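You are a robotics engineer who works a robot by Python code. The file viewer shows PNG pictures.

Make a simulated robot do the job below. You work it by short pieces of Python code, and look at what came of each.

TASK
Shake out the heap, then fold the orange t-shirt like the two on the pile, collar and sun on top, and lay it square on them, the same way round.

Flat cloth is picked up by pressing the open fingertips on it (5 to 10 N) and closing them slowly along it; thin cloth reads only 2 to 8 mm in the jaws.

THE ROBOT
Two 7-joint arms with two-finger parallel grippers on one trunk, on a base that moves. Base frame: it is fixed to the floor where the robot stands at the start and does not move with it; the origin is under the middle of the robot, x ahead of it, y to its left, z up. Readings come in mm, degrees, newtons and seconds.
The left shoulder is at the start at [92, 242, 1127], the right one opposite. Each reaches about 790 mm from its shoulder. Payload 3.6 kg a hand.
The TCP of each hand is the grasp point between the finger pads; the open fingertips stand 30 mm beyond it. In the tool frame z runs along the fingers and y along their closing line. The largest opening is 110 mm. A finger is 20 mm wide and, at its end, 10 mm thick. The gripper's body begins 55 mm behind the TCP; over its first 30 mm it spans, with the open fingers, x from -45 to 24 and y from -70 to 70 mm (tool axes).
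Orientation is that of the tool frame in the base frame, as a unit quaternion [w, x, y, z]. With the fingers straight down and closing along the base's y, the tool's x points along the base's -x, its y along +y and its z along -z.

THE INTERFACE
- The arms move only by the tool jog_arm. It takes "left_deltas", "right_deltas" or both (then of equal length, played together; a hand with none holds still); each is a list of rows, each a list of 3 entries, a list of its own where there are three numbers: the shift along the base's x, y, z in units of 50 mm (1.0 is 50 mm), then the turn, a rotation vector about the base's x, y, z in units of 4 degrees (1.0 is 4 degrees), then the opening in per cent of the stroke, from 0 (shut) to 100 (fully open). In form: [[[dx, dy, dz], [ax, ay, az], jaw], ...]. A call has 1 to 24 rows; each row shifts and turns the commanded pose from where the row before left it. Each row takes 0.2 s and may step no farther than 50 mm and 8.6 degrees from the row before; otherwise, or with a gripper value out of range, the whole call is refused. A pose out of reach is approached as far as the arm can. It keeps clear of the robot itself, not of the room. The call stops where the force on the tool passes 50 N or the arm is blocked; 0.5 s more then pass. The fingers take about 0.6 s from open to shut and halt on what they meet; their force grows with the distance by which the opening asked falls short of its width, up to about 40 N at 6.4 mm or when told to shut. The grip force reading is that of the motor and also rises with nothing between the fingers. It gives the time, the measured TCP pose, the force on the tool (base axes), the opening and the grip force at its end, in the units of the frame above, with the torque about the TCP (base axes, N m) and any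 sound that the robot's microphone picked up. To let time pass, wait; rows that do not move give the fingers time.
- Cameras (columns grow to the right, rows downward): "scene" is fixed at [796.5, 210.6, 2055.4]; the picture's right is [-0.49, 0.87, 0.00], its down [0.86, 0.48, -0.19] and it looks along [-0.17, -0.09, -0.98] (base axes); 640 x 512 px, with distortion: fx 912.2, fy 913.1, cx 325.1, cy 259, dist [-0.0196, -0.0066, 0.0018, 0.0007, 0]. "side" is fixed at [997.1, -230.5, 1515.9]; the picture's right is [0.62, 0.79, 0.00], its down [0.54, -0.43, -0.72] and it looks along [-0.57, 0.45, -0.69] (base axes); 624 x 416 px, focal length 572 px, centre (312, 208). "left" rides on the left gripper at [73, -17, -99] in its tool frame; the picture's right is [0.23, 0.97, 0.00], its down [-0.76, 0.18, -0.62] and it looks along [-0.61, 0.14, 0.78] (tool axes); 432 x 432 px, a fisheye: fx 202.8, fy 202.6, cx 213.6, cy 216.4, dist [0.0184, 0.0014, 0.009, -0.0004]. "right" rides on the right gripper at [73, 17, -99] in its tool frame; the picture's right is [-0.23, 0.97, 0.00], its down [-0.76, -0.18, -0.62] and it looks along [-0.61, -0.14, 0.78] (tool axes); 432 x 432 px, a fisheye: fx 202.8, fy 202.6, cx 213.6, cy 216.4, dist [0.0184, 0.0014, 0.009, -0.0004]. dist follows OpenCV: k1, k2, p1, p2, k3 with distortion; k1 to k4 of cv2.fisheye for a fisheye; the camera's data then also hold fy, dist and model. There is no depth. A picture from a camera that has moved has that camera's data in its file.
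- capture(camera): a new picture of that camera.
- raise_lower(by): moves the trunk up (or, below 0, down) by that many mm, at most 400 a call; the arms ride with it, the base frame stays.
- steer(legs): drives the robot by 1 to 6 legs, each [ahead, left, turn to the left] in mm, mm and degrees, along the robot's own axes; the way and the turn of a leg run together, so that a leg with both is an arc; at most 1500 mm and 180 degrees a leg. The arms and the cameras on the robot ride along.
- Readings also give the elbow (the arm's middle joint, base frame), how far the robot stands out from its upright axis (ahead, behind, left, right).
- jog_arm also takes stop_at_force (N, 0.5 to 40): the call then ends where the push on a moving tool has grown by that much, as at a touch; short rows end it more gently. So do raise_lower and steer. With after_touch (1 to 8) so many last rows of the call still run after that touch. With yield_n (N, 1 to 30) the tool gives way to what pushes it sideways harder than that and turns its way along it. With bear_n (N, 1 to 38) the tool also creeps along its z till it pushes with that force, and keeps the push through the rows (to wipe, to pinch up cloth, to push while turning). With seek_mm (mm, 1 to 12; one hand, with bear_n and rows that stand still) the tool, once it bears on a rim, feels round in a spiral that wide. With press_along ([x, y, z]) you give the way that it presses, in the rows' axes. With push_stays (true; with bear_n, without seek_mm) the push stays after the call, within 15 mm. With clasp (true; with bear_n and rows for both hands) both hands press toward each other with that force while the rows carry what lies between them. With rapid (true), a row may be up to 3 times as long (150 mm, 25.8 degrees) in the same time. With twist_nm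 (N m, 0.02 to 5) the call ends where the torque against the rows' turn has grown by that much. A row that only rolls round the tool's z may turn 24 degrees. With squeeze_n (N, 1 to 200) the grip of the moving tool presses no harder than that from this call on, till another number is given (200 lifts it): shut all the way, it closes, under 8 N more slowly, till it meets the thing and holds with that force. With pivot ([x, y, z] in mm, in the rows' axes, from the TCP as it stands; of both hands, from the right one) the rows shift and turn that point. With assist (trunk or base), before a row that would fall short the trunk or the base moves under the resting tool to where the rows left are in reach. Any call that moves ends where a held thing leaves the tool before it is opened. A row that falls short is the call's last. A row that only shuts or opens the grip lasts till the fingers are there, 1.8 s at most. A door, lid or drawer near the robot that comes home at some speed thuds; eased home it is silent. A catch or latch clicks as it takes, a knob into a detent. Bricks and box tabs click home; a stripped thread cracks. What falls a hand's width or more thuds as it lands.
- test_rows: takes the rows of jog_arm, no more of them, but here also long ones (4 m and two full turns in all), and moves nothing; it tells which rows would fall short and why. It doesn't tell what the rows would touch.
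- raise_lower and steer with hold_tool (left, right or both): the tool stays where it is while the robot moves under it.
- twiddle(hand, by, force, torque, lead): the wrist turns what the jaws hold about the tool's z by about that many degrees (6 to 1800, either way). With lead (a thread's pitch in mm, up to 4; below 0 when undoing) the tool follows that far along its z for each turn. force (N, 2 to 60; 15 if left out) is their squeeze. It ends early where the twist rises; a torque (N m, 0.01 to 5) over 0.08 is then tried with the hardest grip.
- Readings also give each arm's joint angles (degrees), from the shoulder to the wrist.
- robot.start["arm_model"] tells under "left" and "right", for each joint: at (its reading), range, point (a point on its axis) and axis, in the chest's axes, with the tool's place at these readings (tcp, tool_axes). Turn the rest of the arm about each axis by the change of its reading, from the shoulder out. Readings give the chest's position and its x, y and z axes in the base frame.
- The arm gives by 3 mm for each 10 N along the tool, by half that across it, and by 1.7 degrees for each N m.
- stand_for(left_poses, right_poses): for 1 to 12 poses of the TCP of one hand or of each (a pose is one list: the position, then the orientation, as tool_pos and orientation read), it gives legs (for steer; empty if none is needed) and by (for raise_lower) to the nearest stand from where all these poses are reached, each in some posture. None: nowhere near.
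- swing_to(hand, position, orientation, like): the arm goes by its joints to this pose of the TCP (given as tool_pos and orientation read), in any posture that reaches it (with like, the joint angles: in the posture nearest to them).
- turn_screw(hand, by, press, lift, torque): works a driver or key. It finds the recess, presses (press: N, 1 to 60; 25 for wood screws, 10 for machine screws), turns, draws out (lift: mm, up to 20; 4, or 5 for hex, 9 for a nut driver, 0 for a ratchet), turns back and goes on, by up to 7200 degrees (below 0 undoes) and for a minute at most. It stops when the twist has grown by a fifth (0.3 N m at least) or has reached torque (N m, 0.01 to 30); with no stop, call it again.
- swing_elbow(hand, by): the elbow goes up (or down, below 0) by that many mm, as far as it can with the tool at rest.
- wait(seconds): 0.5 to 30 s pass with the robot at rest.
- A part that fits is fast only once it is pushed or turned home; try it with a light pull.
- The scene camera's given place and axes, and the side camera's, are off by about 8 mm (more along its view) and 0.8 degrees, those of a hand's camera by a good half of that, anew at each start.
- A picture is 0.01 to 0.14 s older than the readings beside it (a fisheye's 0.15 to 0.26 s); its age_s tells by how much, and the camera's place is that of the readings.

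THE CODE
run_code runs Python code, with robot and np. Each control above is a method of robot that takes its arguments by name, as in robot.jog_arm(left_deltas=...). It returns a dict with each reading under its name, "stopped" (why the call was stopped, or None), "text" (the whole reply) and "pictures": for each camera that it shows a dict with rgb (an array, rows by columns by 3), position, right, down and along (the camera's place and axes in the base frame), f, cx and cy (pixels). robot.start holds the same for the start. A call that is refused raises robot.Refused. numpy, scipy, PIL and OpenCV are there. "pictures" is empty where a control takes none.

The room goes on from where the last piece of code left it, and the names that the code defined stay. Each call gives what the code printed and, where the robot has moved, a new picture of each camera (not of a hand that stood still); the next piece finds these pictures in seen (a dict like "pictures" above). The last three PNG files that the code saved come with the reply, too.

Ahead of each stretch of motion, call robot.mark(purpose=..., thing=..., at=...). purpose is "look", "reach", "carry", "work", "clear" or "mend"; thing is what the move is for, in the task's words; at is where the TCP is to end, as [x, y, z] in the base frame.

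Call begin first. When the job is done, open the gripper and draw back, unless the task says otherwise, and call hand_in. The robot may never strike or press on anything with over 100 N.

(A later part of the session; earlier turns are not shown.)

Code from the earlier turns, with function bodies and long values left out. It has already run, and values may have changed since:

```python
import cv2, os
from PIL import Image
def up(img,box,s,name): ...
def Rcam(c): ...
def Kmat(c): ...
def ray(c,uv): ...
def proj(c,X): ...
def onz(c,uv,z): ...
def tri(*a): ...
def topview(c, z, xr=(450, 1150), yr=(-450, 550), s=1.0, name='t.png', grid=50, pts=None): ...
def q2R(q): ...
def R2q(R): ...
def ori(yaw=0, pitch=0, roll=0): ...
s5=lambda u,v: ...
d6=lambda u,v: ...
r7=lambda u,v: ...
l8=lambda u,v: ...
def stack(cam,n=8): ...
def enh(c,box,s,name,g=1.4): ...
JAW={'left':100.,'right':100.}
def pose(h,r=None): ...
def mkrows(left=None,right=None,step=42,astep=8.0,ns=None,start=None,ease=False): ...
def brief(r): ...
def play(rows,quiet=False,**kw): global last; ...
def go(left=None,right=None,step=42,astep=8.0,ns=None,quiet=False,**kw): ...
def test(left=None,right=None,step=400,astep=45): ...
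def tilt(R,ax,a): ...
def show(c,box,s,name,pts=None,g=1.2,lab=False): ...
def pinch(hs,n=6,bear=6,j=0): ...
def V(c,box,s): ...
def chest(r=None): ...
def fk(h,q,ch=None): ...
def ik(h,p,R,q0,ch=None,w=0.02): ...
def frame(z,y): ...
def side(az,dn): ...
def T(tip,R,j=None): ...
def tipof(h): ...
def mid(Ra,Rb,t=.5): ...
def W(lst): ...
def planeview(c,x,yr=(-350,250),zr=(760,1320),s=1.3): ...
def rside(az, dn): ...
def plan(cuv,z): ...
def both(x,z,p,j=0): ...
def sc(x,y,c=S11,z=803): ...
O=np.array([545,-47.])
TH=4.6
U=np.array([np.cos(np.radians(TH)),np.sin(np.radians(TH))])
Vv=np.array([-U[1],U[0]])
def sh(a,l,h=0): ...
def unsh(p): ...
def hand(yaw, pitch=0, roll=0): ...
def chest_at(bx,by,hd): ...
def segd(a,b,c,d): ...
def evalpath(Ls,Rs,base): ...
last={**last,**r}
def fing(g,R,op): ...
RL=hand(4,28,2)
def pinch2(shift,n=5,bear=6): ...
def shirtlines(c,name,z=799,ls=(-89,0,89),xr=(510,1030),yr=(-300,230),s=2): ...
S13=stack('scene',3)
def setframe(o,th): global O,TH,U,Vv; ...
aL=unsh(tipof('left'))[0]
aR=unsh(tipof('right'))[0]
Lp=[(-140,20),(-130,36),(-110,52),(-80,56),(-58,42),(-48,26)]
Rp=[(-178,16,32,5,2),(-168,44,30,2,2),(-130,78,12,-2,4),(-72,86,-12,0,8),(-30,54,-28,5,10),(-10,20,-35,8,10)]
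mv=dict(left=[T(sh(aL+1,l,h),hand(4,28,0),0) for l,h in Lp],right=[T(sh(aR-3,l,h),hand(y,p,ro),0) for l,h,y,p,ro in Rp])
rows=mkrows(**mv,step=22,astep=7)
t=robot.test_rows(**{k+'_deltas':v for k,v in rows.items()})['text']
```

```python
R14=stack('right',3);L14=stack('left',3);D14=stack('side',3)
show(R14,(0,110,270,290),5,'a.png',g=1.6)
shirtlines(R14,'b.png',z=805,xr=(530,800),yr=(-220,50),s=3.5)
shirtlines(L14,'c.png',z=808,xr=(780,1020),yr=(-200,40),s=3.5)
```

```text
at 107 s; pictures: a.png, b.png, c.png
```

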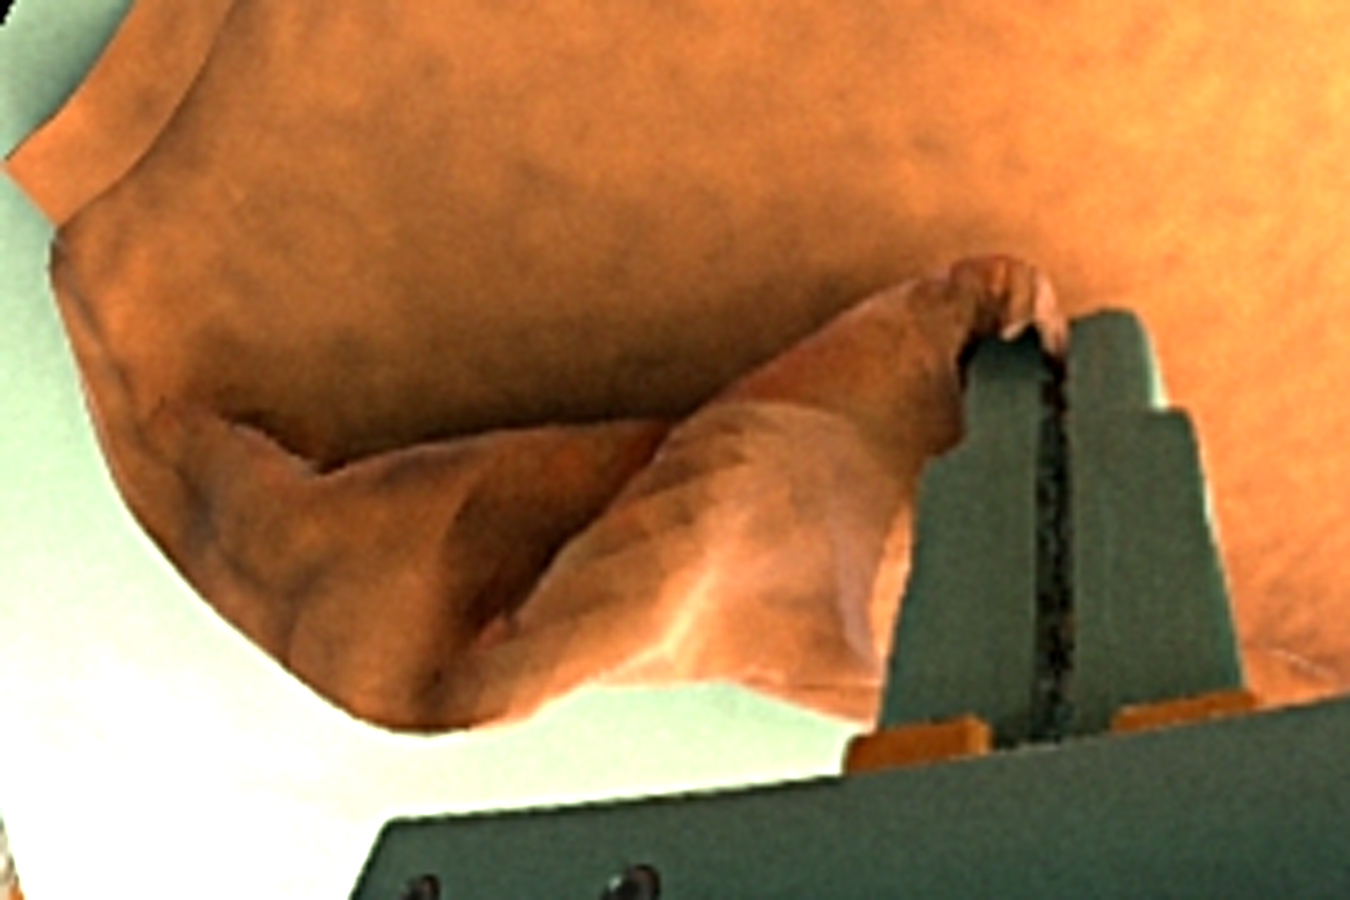

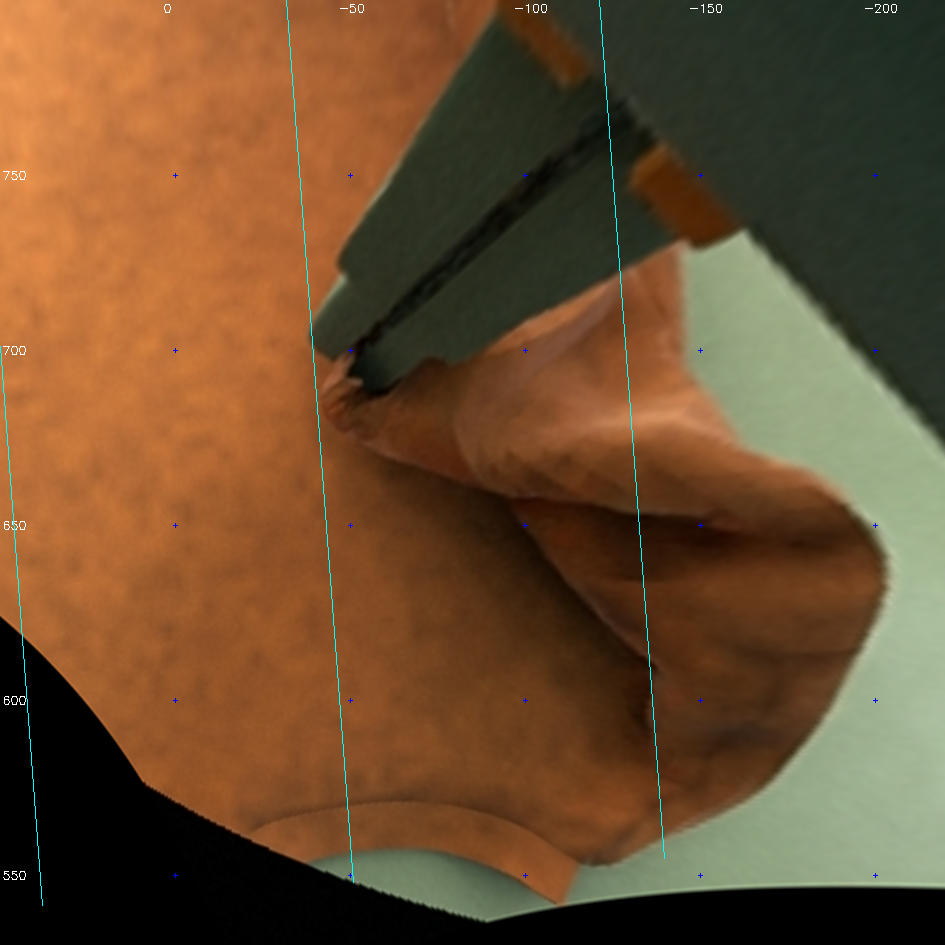

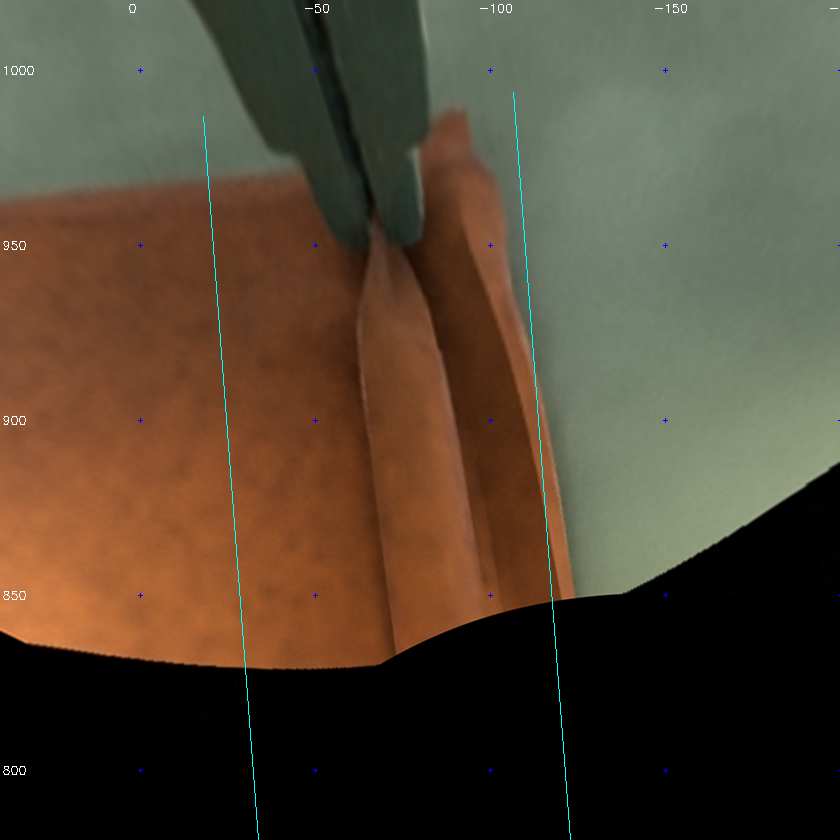

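```python
show(D14,(160,335,320,416),8,'a.png',[sh(a,-89) for a in (0,25,50,75,100,125)],g=1.6)
r_=V(R14,(0,110),5)
for nm,uv in dict(collar=(5,160),base=(55,235),p1=(125,505),p2=(290,665),p3=(430,732),p4=(680,665),p5=(760,405),p6=(1000,260)).items():
    c,px=r_(*uv); pts=np.array([onz(c,[px],z)[0] for z in (800,820,840,860)])
    print(nm,[tuple(unsh(p)) for p in pts], ((proj(D14,pts)-[160,335]+.5)*8).round().tolist())
```

```text
collar [(np.float64(-14.0), np.float64(-61.2)), (np.float64(-0.3), np.float64(-45.6)), (np.float64(13.3), np.float64(-30.1)), (np.float64(26.9), np.float64(-14.6))] [[143.0, 231.0], [244.0, 168.0], [348.0, 102.0], [456.0, 33.0]]
base [(np.float64(-2.9), np.float64(-70.5)), (np.float64(9.1), np.float64(-53.6)), (np.float64(21.1), np.float64(-36.7)), (np.float64(33.0), np.float64(-19.7))] [[132.0, 305.0], [235.0, 231.0], [342.0, 154.0], [452.0, 74.0]]
p1 [(np.float64(15.2), np.float64(-124.4)), (np.float64(24.5), np.float64(-99.4)), (np.float64(33.7), np.float64(-74.5)), (np.float64(43.0), np.float64(-49.5))] [[-85.0, 573.0], [53.0, 458.0], [194.0, 340.0], [337.0, 220.0]]
p2 [(np.float64(55.3), np.float64(-154.3)), (np.float64(58.6), np.float64(-124.9)), (np.float64(61.9), np.float64(-95.4)), (np.float64(65.1), np.float64(-66.0))] [[-119.0, 868.0], [30.0, 704.0], [180.0, 539.0], [330.0, 374.0]]
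p3 [(np.float64(89.8), np.float64(-161.3)), (np.float64(87.9), np.float64(-130.8)), (np.float64(86.1), np.float64(-100.4)), (np.float64(84.2), np.float64(-69.9))] [[-43.0, 1063.0], [98.0, 865.0], [239.0, 668.0], [379.0, 472.0]]
p4 [(np.float64(132.4), np.float64(-111.2)), (np.float64(124.2), np.float64(-88.2)), (np.float64(116.0), np.float64(-65.2)), (np.float64(107.7), np.float64(-42.2))] [[386.0, 1047.0], [463.0, 852.0], [538.0, 658.0], [614.0, 464.0]]
p5 [(np.float64(117.8), np.float64(-45.6)), (np.float64(111.8), np.float64(-32.4)), (np.float64(105.8), np.float64(-19.2)), (np.float64(99.7), np.float64(-6.0))] [[668.0, 705.0], [700.0, 568.0], [733.0, 429.0], [765.0, 289.0]]
p6 [(np.float64(135.9), np.float64(-4.4)), (np.float64(127.1), np.float64(2.7)), (np.float64(118.4), np.float64(9.8)), (np.float64(109.6), np.float64(16.8))] [[934.0, 620.0], [928.0, 497.0], [921.0, 372.0], [915.0, 245.0]]
at 107 s; pictures: a.png
```

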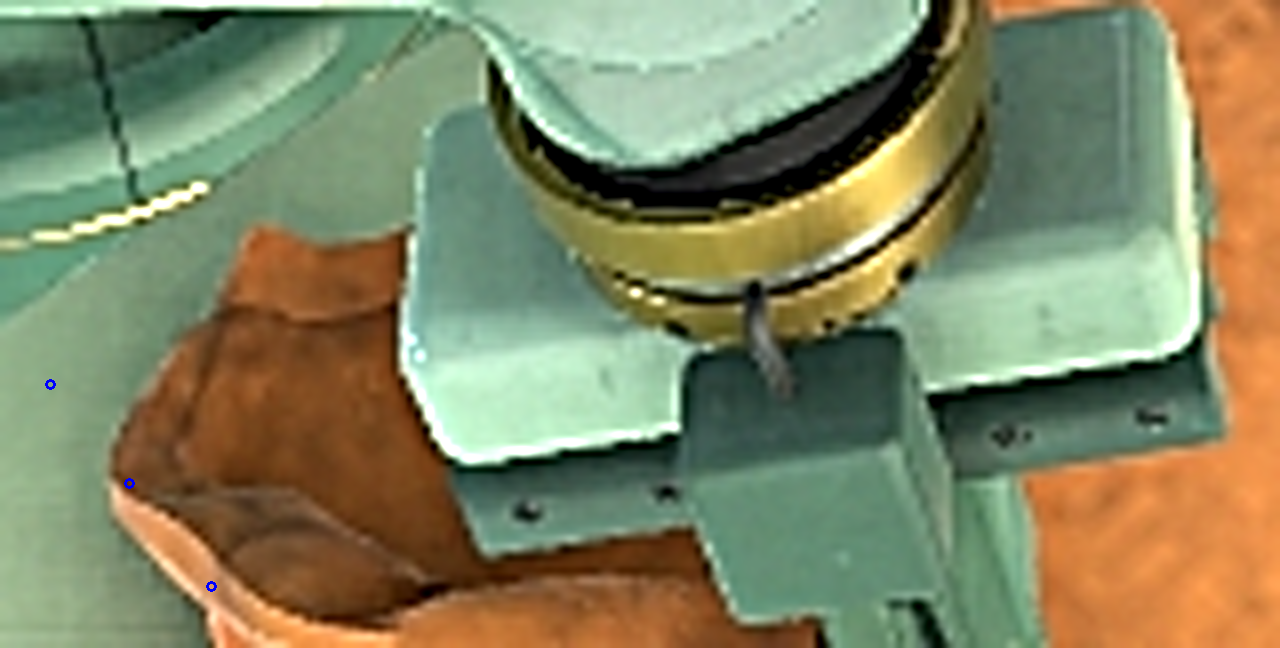

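```python
RLe=hand(4,28,0);RRe=hand(-35,8,10)
mv=dict(left=[T(sh(aL+1,-49,19),RLe,0),T(sh(aL+1,-45,19),RLe,22),T(sh(aL+1,-45,19),RLe,24),T(sh(aL-20,-38,70),RLe,30),T((800,90,930),hand(4,15,0),35),T((690,190,930),hand(4,5,0),35)],
        right=[T(sh(aR-5,8,14),RRe,0),T(sh(aR-5,12,14),RRe,25),T(sh(aR-5,12,14),RRe,30),T(sh(aR-8,8,70),RRe,35),T((680,-130,920),hand(-30,6,5),35),T((665,-200,920),hand(-25,5,0),35)])
rows=mkrows(**mv,step=40,astep=7,ns=[2,2,1,2,0,0]);print(len(rows['left']))
t=robot.test_rows(**{k+'_deltas':v for k,v in rows.items()})['text'];print(t)
if t.startswith('every'):
    robot.mark(purpose="work",thing="orange t-shirt (fold the right side in)",at=mv['left'][0][0].tolist())
    play({k:v[:2] for k,v in rows.items()},quiet=True)
    robot.mark(purpose="clear",thing="orange t-shirt",at=mv['left'][-1][0].tolist())
    play({k:v[2:] for k,v in rows.items()})
    S15=stack('scene',3); shirtlines(S15,'a.png')
```

```text
17
every row is in reach
t 111.8 stopped None
left [687.4, 189.7, 960.0] z [ 0.1  0.  -1. ] y [-0.07  1.   -0.01] F [-0.1, -0.1, 0.0] open 39.2 grip 0.1 q [110.1, 86.1, -93.6, 142.2, 124.7, -110.6, 110.6] elb [548.0, 451.8, 1135.0]
right [662.9, -198.4, 950.2] z [ 0.08 -0.04 -1.  ] y [ 0.42  0.91 -0.  ] F [-0.2, 0.2, 0.0] open 38.9 grip 0.0 q [131.3, 15.5, -118.9, 115.6, -95.8, 73.3, -100.2] elb [545.2, -428.0, 1269.9]
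left joints allow a turn about the tool's z of: [280.0, -60.0] | right joints allow a turn about the tool's z of: [310.0, -70.0] | trunk travel left (down, up): [-246.0, 517.0] | robot x, y, heading: [269.0, -43.5, -14.9] | chest position: [339.2, -62.4, 1132.6]
at 112 s; pictures: scene, right, left, side, a.png
```

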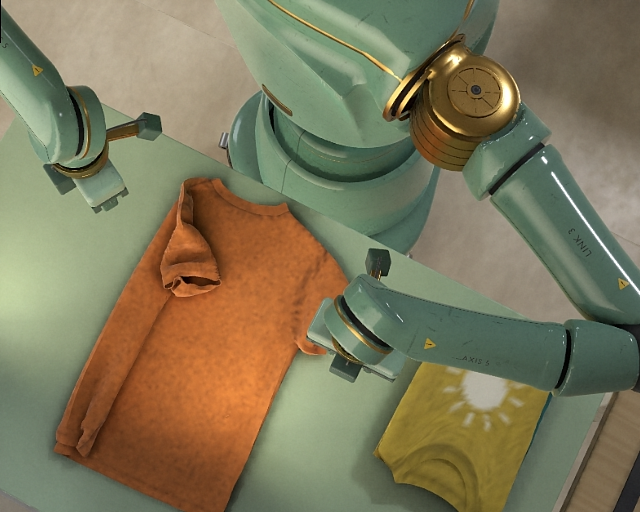

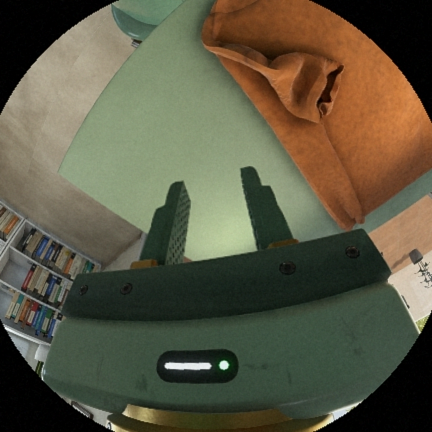

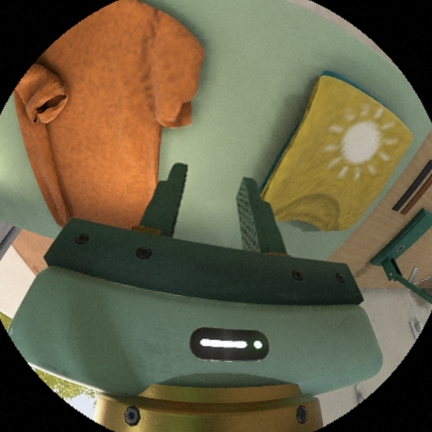

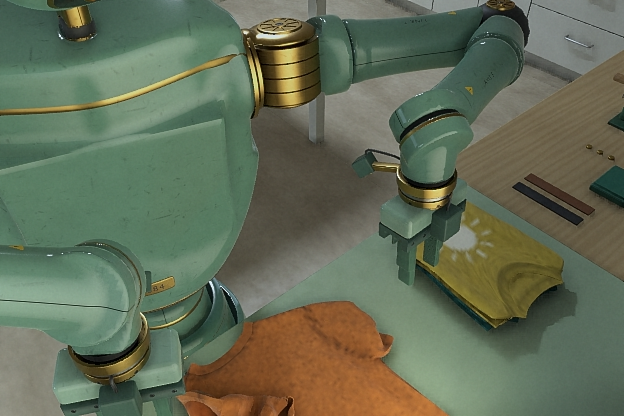

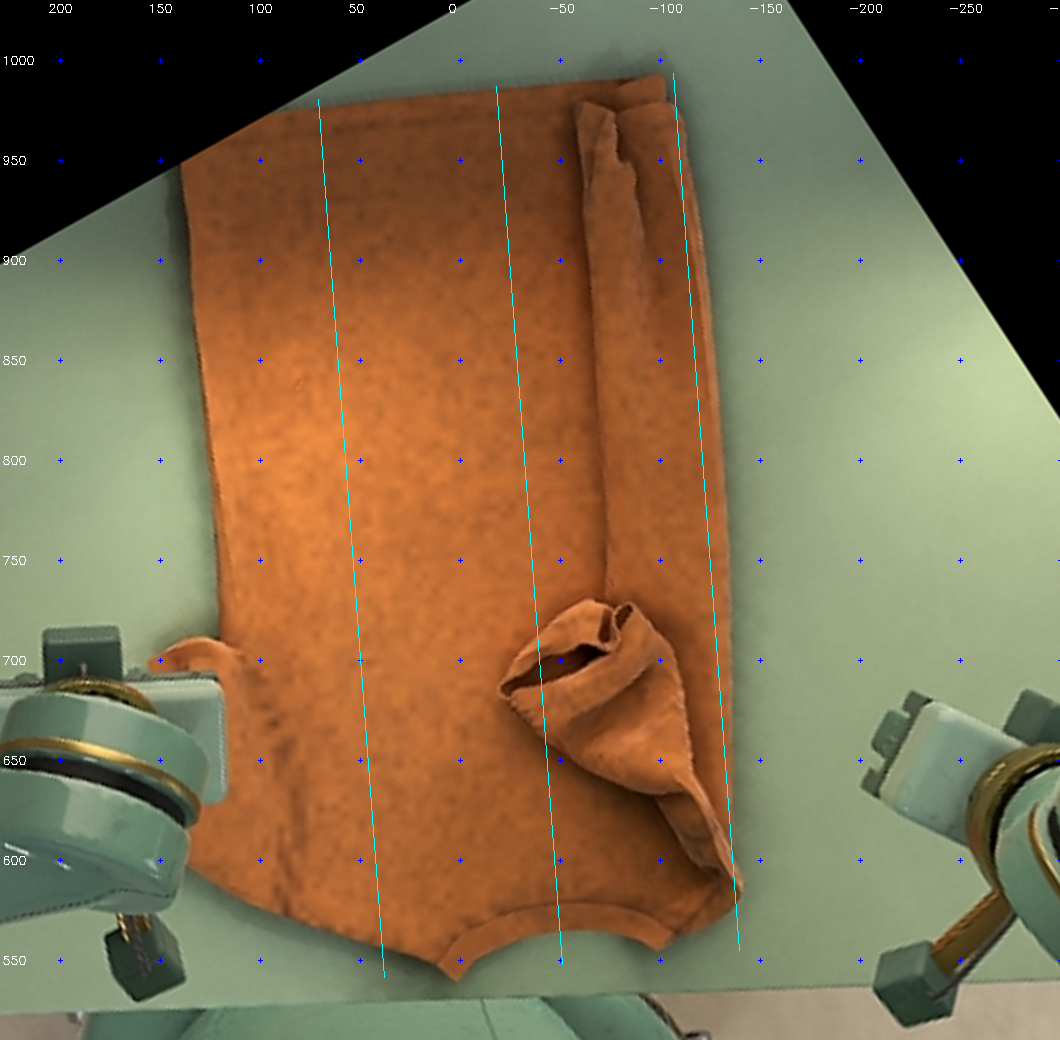

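```python
R15=stack('right',4);L15=stack('left',4);D15=stack('side',4);S15=stack('scene',6)
show(S15,(145,165,240,310),8,'a.png')
show(R15,(195,20,355,135),8,'b.png')
a=cv2.resize(L15['rgb'][50:140,5:85],None,fx=8,fy=8,interpolation=cv2.INTER_CUBIC);b=cv2.resize(D15['rgb'][326:416,170:310],None,fx=8,fy=8,interpolation=cv2.INTER_CUBIC)
Image.fromarray(np.clip(np.hstack([a,b])*1.4,0,255).astype(np.uint8)).save('c.png')
```

```text
at 112 s; pictures: a.png, b.png, c.png
```

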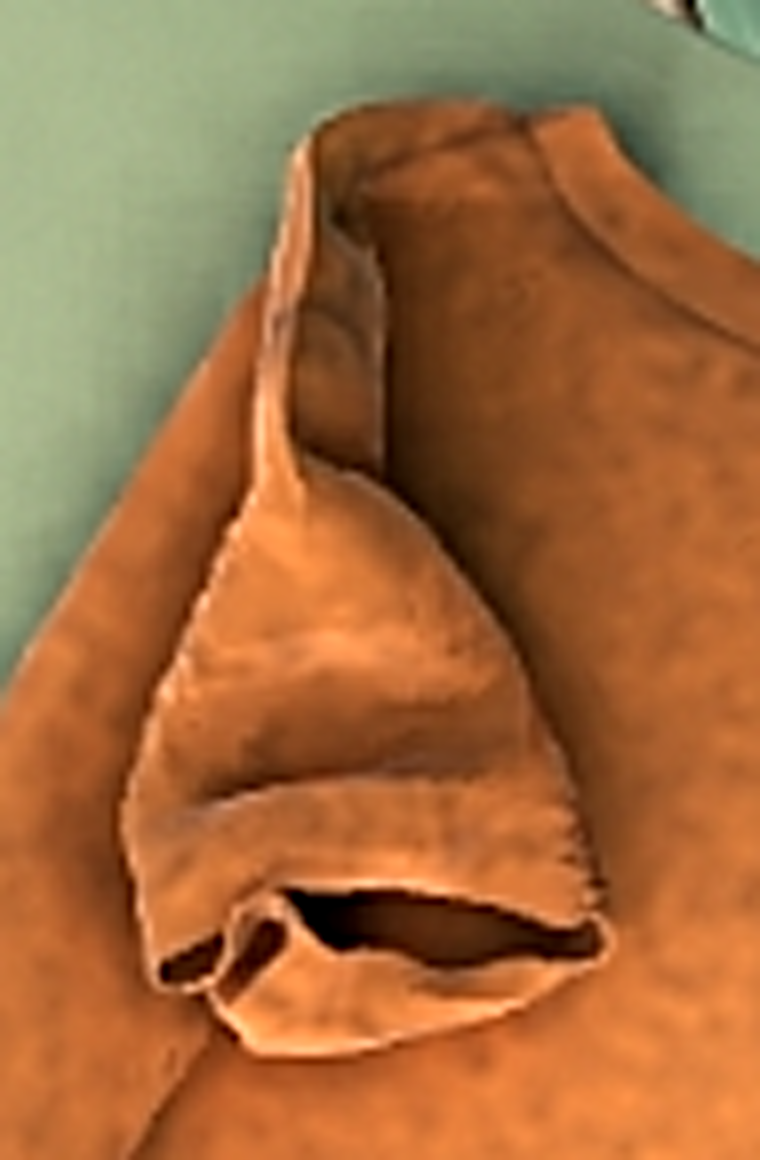

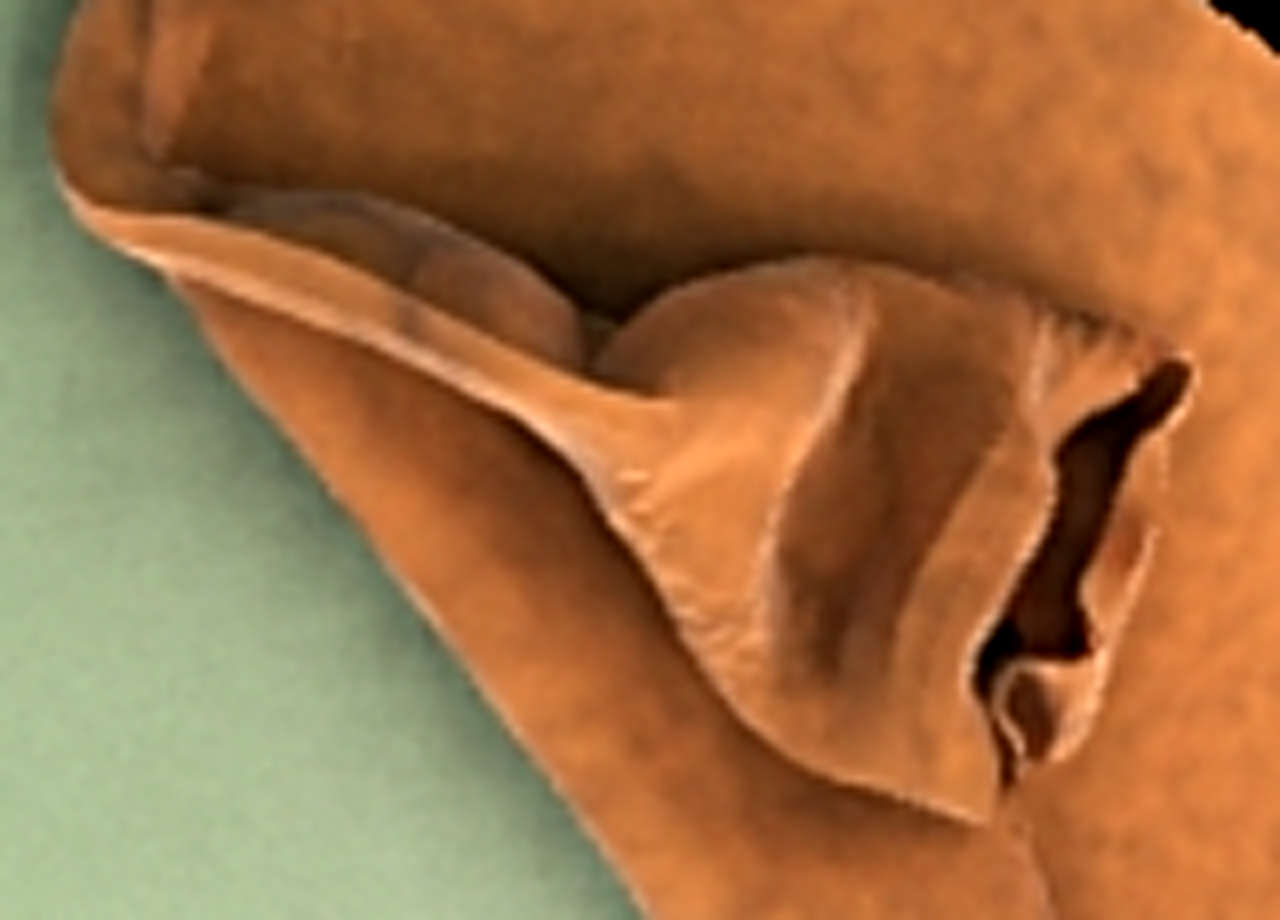

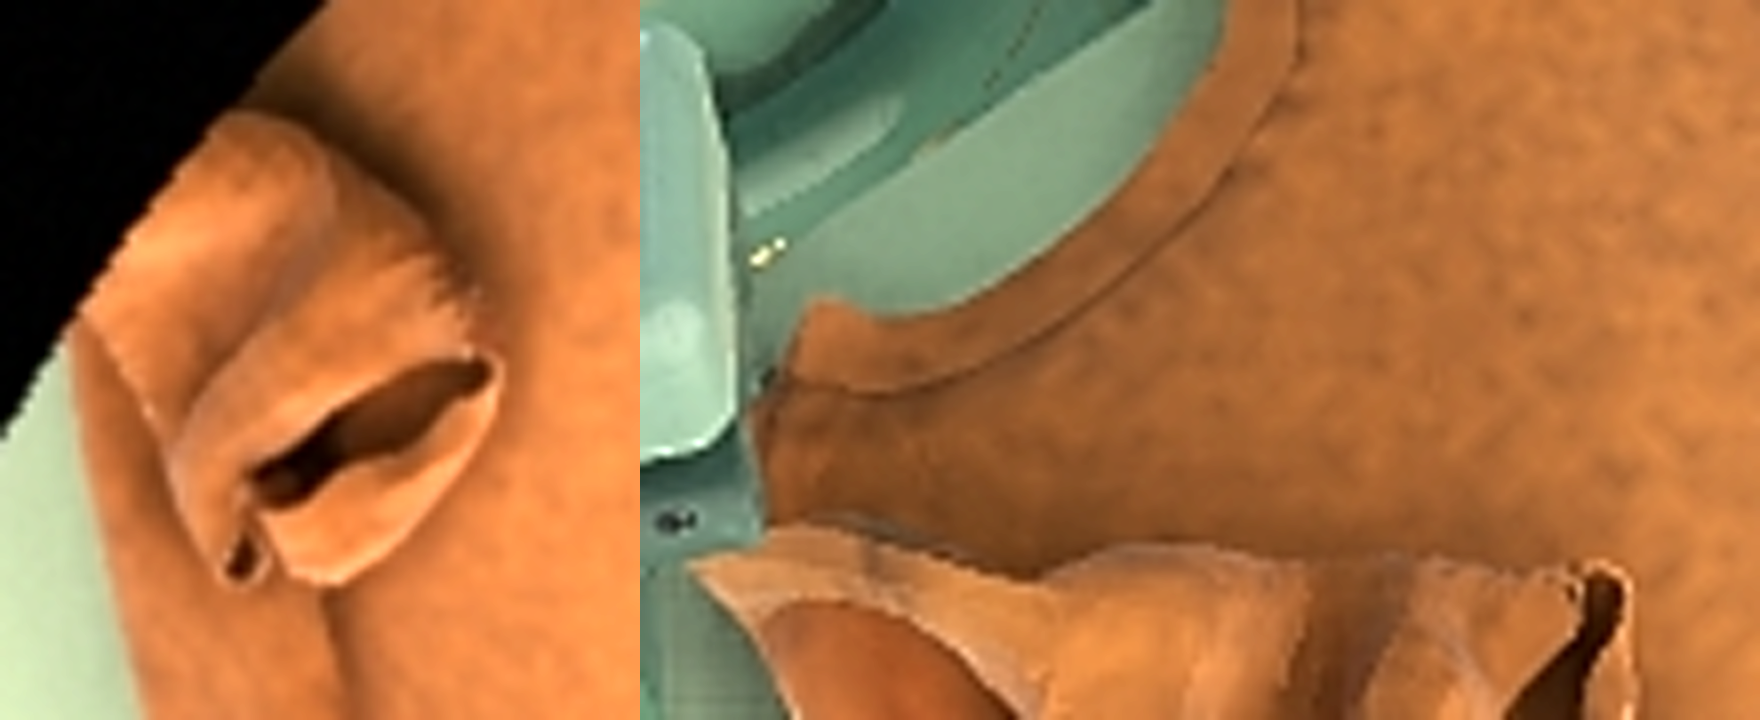

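```python
s_=V(S15,(145,165),8);r_=V(R15,(195,20),8);l_=V(L15,(5,50),8);d_=V(D15,(170,326),8)
def pr(n,*a):
    X,e=tri(*a);print(n,X,e,unsh(X))
pr('inner corner',s_(610,930),r_(1190,360),l_(500,365),d_(1615-640,565))
pr('outer corner',s_(165,985),r_(990,822),l_(238,580))
pr('lower corner',s_(255,1052),l_(325,583))
pr('shoulder mark',s_(278,325),r_(408,320),d_(868-640,555))
pr('ridge end',s_(275,500),r_(620,460),d_(1030-640,640))
pr('opening top',s_(400,885),r_(1055,490),l_(350,405))
pr('collar tip',s_(598,108),d_(812-640,298))
pr('hem fold',(S15,(56,450)),(R15,(341,228)))
```

```text
inner corner [680.2 -18.  806. ] [2.5, 3.1, 0.5, 0.5] [134.3  23. ]
outer corner [726.4 -81.9 810.3] [2.4, 0.7, 2.1] [175.6 -44.2]
lower corner [728.6 -64.4 803.6] [2.6, 2.6] [179.1 -26.9]
shoulder mark [ 616.8 -119.8  828.9] [4.1, 2.7, 1.9] [ 63.4 -73.8]
ridge end [ 644.8 -106.1  826.1] [3.1, 2.0, 2.4] [ 92.4 -62.2]
opening top [689.  -51.3 808.4] [5.7, 5.8, 0.2] [140.6 -10.9]
collar tip [554.8 -97.5 806.1] [1.6, 1.6] [  3.3 -46.9]
hem fold [ 992.4 -101.6  783.8] [0.0, 0.0] [439.4 -83.8]
at 112 s; pictures: none, as the robot has not moved
```

```python
print(unsh((948,139)),unsh((640,151)),unsh((610,151)),unsh((672,149)))
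Rs=[T(sh(402,158),hand(4,28)),T(sh(402,95,55),hand(4,28)),T(sh(402,48,18),hand(4,28))]
Ls=[T(sh(105,190),hand(0,8)),T(sh(105,100,100),hand(4,8,-4)),T(sh(105,0,20),hand(8,8,-8))]
def evalpath(Ls,Rs,base):
    ch=chest_at(*base); q={h:np.array(last[h+'_joint angles']) for h in ('left','right')}
    for a,b in zip(Ls,Rs):
        out=[];P_={}
        for h,w in (('left',a),('right',b)):
            q[h],e,el=ik(h,w[0],w[1],q[h],ch); p,_,pts=fk(h,q[h],ch); P_[h]=[pts[1],pts[3],pts[5],p]; out.append((q[h].astype(int).tolist(),e))
        d=min(segd(P_['left'][i],P_['left'][i+1],P_['right'][j],P_['right'][j+1]) for i in range(3) for j in range(3))
        print('  ',out,'gap',round(d))
for base in [(269,-43,15),(269,-43,20),(269,-43,25),(250,-30,20)]:
    print(base);evalpath(Ls,Rs,base)
```

```text
[413.1 159.5] [106.9 194.5] [ 77.  196.8] [138.6 190.1]
(269, -43, 15)
   [([83, 32, -93, 123, 94, -104, 109], 0.0), ([95, -8, -111, 43, -128, 71, -126], 0.0)] gap 202
   [([107, 17, -98, 120, 111, -94, 121], 0.0), ([106, 7, -114, 67, -126, 73, -121], 0.0)] gap 197
   [([86, 1, -94, 106, 96, -100, 129], 0.0), ([103, 14, -116, 73, -130, 69, -117], 0.0)] gap 190
(269, -43, 20)
   [([84, 26, -94, 118, 95, -103, 106], 0.0), ([98, 2, -114, 56, -129, 71, -118], 0.0)] gap 213
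   [([106, 11, -96, 115, 112, -95, 117], 0.0), ([107, 16, -115, 75, -129, 74, -116], 0.0)] gap 205
   [([84, -4, -93, 101, 96, -102, 124], 0.0), ([104, 23, -117, 81, -134, 70, -113], 0.0)] gap 199
(269, -43, 25)
   [([84, 19, -94, 113, 96, -103, 102], 0.0), ([100, 11, -116, 66, -131, 72, -112], 0.0)] gap 219
   [([104, 5, -94, 110, 112, -97, 114], 0.0), ([108, 24, -116, 83, -132, 76, -112], 0.0)] gap 203
   [([82, -10, -92, 96, 95, -103, 120], 0.0), ([105, 31, -117, 88, -137, 72, -110], 0.0)] gap 204
(250, -30, 20)
   [([84, 22, -93, 113, 96, -103, 104], 0.0), ([97, 3, -114, 53, -127, 69, -121], 0.0)] gap 206
   [([104, 8, -95, 110, 112, -96, 115], 0.0), ([106, 17, -115, 73, -128, 73, -119], 0.0)] gap 198
   [([83, -7, -92, 95, 96, -101, 121], 0.0), ([103, 24, -116, 78, -132, 69, -117], 0.0)] gap 192
at 112 s; pictures: none, as the robot has not moved
```

```python
gR=sh(404,158,6); gL=sh(105,193)
RR=hand(4,28,-2);RL=hand(0,8,-2)
robot.mark(purpose="reach",thing="orange t-shirt (left hem corner and sleeve)",at=T(gR,RR)[0].tolist())
r=robot.steer(legs=[[0,0,33]]); last={**last,**r}; brief(r)
zL=RL.apply([0,0,1]);zR=RR.apply([0,0,1])
mv=dict(left=[T(gL-70*zL+[-15,30,20],RL,35),T(gL-50*zL,RL,35)],right=[T(gR-70*zR+[-20,-15,20],RR,33),T(gR-50*zR,RR,33)])
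rows=mkrows(**mv,astep=8.3,ns=[0,2])
t=robot.test_rows(**{k+'_deltas':v for k,v in rows.items()})['text'];print(t)
if t.startswith('every'):
    play(rows)
    L16=stack('left',3);R16=stack('right',3)
    a=topview(R16,803,xr=(850,1020),yr=(60,210),s=4.5,name=None,pts=fing(gR,RR,36));b=topview(L16,802,xr=(560,730),yr=(70,220),s=4.5,name=None,pts=fing(gL,RL,38))
    Image.fromarray(np.hstack([a,b])).save('a.png')
```

```text
t 113.8 stopped None
left [493.7, 379.5, 959.9] z [ 0.08  0.05 -1.  ] y [-0.6  0.8 -0. ] F [0.1, -0.1, 0.0] open 39.2 grip 0.1 q [110.0, 85.7, -93.6, 141.9, 125.0, -110.8, 110.7] elb [235.3, 523.9, 1135.0]
right [683.7, 40.9, 949.9] z [ 0.09  0.01 -1.  ] y [-0.14  0.99 -0.  ] F [-0.1, -0.1, 0.1] open 38.9 grip 0.0 q [131.3, 15.5, -119.0, 115.7, -95.9, 73.2, -100.1] elb [709.8, -216.0, 1270.0]
trunk travel left (down, up): [-246.0, 517.0] | robot x, y, heading: [268.8, -43.9, 17.9] | chest position: [338.1, -21.3, 1132.5]
every row is in reach
t 115.9 stopped None
left [627.4, 151.6, 878.2] z [ 0.13 -0.03 -0.99] y [ 0.01  1.   -0.03] F [0.1, -0.5, -0.2] open 39.2 grip 0.2 q [94.4, 30.8, -95.3, 124.6, 103.2, -99.3, 107.4] elb [506.1, 430.0, 1091.1]
right [900.7, 136.6, 876.2] z [ 0.47 -0.   -0.88] y [-0.05  1.   -0.03] F [-0.6, 0.1, 0.4] open 35.9 grip 0.1 q [111.1, -3.9, -127.5, 61.7, -111.5, 68.5, -113.3] elb [709.9, -107.0, 1163.1]
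left joints allow a turn about the tool's z of: [290.0, -70.0] | right joints allow a turn about the tool's z of: [300.0, -60.0] | trunk travel left (down, up): [-246.0, 517.0] | robot x, y, heading: [268.8, -43.9, 17.9] | chest position: [337.7, -21.2, 1132.7]
at 116 s; pictures: scene, right, left, side, a.png
```

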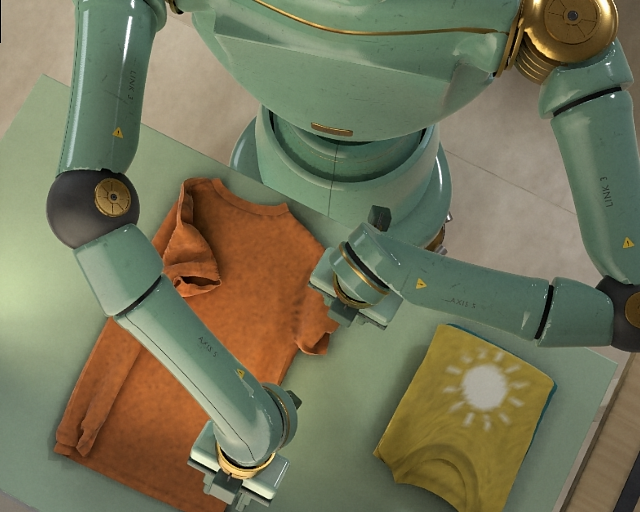

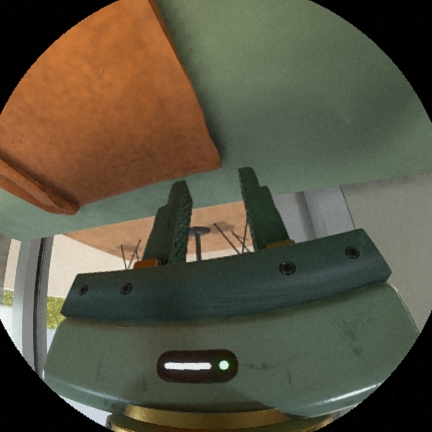

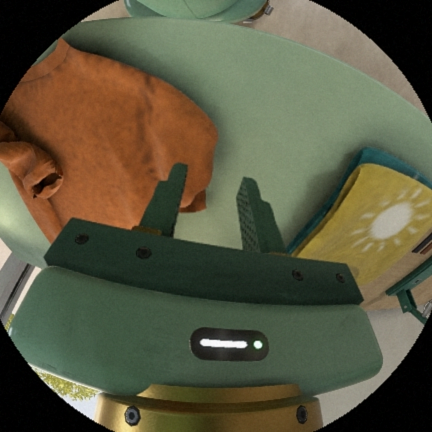

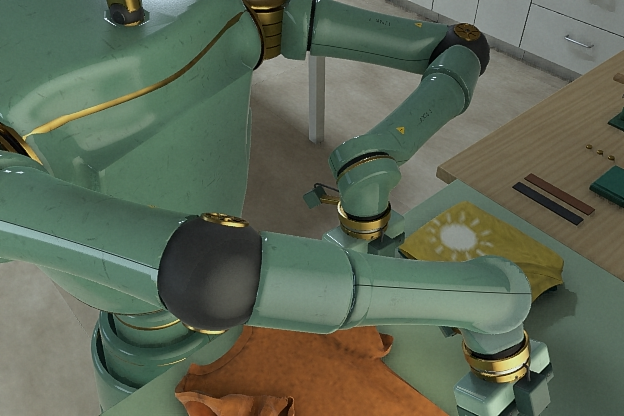

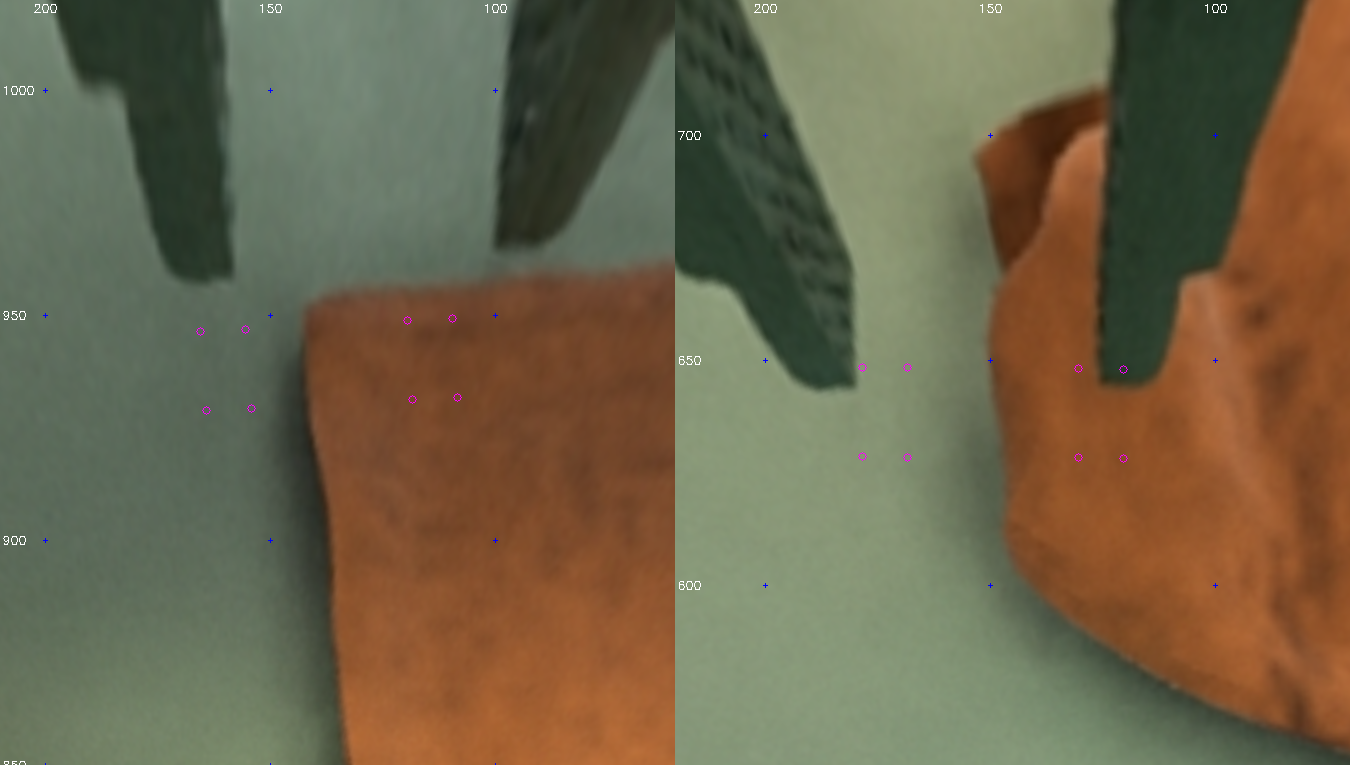

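```python
gR=np.array([938,140,804.]); gL=np.array([637,148,800.])
robot.mark(purpose="reach",thing="orange t-shirt (left hem corner and sleeve)",at=T(gR,RR)[0].tolist())
go(left=[T(gL-30*zL,RL,32),T(gL-14*zL,RL,32)],right=[T(gR-30*zR,RR,31),T(gR-14*zR,RR,31)],step=25,quiet=True)
r=go(left=[T(gL+10*zL,RL,32)],right=[T(gR+10*zR,RR,31)],step=4,stop_at_force=3,quiet=True)
r=play({h:[[[0,0,0],[0,0,0],JAW[h]]]*3 for h in ('left','right')},bear_n=6)
print(tipof('left'),tipof('right'))
if min(r['left_wrist_force'][2],r['right_wrist_force'][2])>3:
    robot.mark(purpose="work",thing="orange t-shirt (fold the left side in)",at=T(sh(402,48,20),RR)[0].tolist())
    r=pinch2({'left':[0,-14,0],'right':[1,-14,0]})
    print(tipof('left'),tipof('right'),unsh(tipof('left')),unsh(tipof('right')))
    S17=stack('scene',3); shirtlines(S17,'a.png')
```

```text
t 119.1 stopped None
left [632.1, 149.3, 834.0] z [ 0.14 -0.04 -0.99] y [ 0.01  1.   -0.04] F [-0.1, -0.4, 5.4] open 35.1 grip 0.4 q [87.9, 30.2, -97.1, 121.3, 94.1, -96.0, 104.6] elb [502.0, 424.9, 1059.1]
right [924.5, 140.6, 829.4] z [ 0.47 -0.   -0.88] y [-0.06  1.   -0.03] F [-0.2, -0.2, 1.0] open 32.9 grip 0.9 q [101.9, -7.6, -128.2, 46.9, -110.5, 65.0, -119.5] elb [702.1, -88.9, 1113.1]
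left joints allow a turn about the tool's z of: [280.0, -60.0] | right joints allow a turn about the tool's z of: [310.0, -50.0] | trunk travel left (down, up): [-246.0, 517.0] | robot x, y, heading: [268.7, -43.9, 17.9] | chest position: [337.6, -21.3, 1132.7]
[636.40637547 148.09447417 804.33517508] [938.59238882 140.58452757 802.9159607 ]
at 119 s; pictures: scene, right, left, side
```

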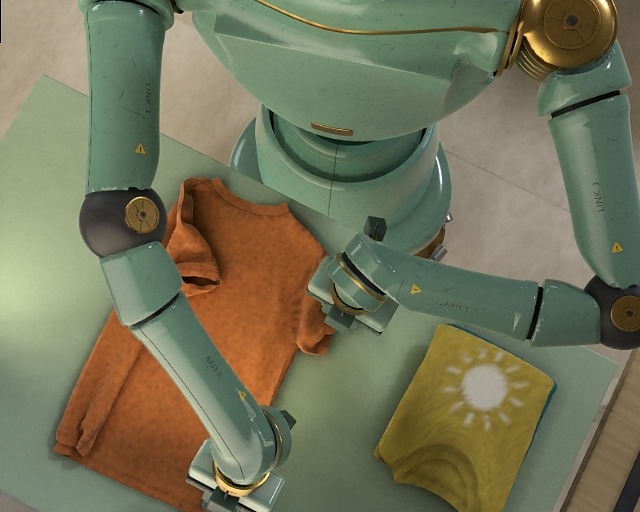

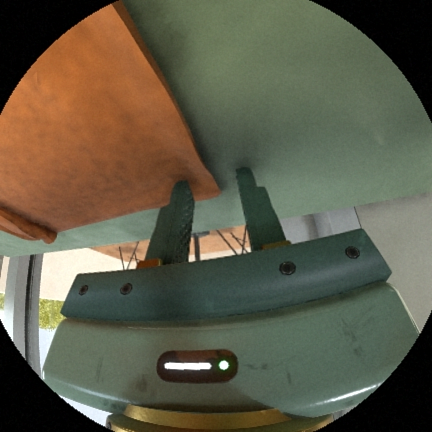

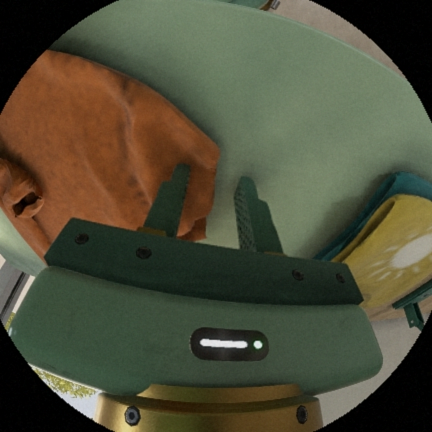

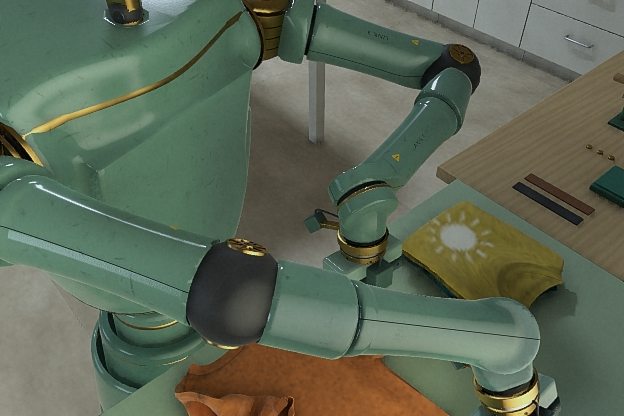

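```python
def pinch2(shift,n=5,bear=6,pre=0):
    rows={}
    for h,d in shift.items():
        rows[h]=[[[0,0,0],[0,0,0],float(JAW[h])]]*pre+[[(np.array(d,float)/n/50).tolist(),[0,0,0],float(JAW[h]*(1-(i+1)/n))] for i in range(n)]+[[[0,0,0],[0,0,0],0.]]
    return play(rows,bear_n=bear)
robot.mark(purpose="work",thing="orange t-shirt (fold the left side in)",at=T(sh(402,48,20),RR)[0].tolist())
r=pinch2({'left':[0,-14,0],'right':[1,-14,0]},pre=3)
print(tipof('left'),tipof('right'),unsh(tipof('left')),unsh(tipof('right')))
S17=stack('scene',3); shirtlines(S17,'a.png')
```

```text
t 121.1 stopped None
left [632.1, 136.2, 834.5] z [ 0.15 -0.04 -0.99] y [-0.    1.   -0.04] F [0.0, 1.4, 6.3] open 2.2 grip 40.1 q [88.1, 27.7, -97.4, 120.7, 94.4, -96.5, 107.0] elb [511.0, 415.0, 1057.9]
right [926.9, 127.1, 829.1] z [ 0.48  0.   -0.88] y [-0.06  1.   -0.03] F [-0.8, 1.6, 6.6] open 1.9 grip 39.8 q [103.3, -4.8, -128.7, 51.7, -112.0, 63.6, -116.4] elb [710.0, -102.9, 1119.9]
left joints allow a turn about the tool's z of: [280.0, -60.0] | right joints allow a turn about the tool's z of: [310.0, -50.0] | trunk travel left (down, up): [-246.0, 517.0] | robot x, y, heading: [268.7, -43.8, 17.9] | chest position: [337.2, -21.1, 1132.9]
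[636.47038756 135.01205351 804.84382871] [941.20627753 127.22341373 802.73117006] [102.2 178.9] [405.5 148.2]
at 121 s; pictures: scene, right, left, side, a.png
```

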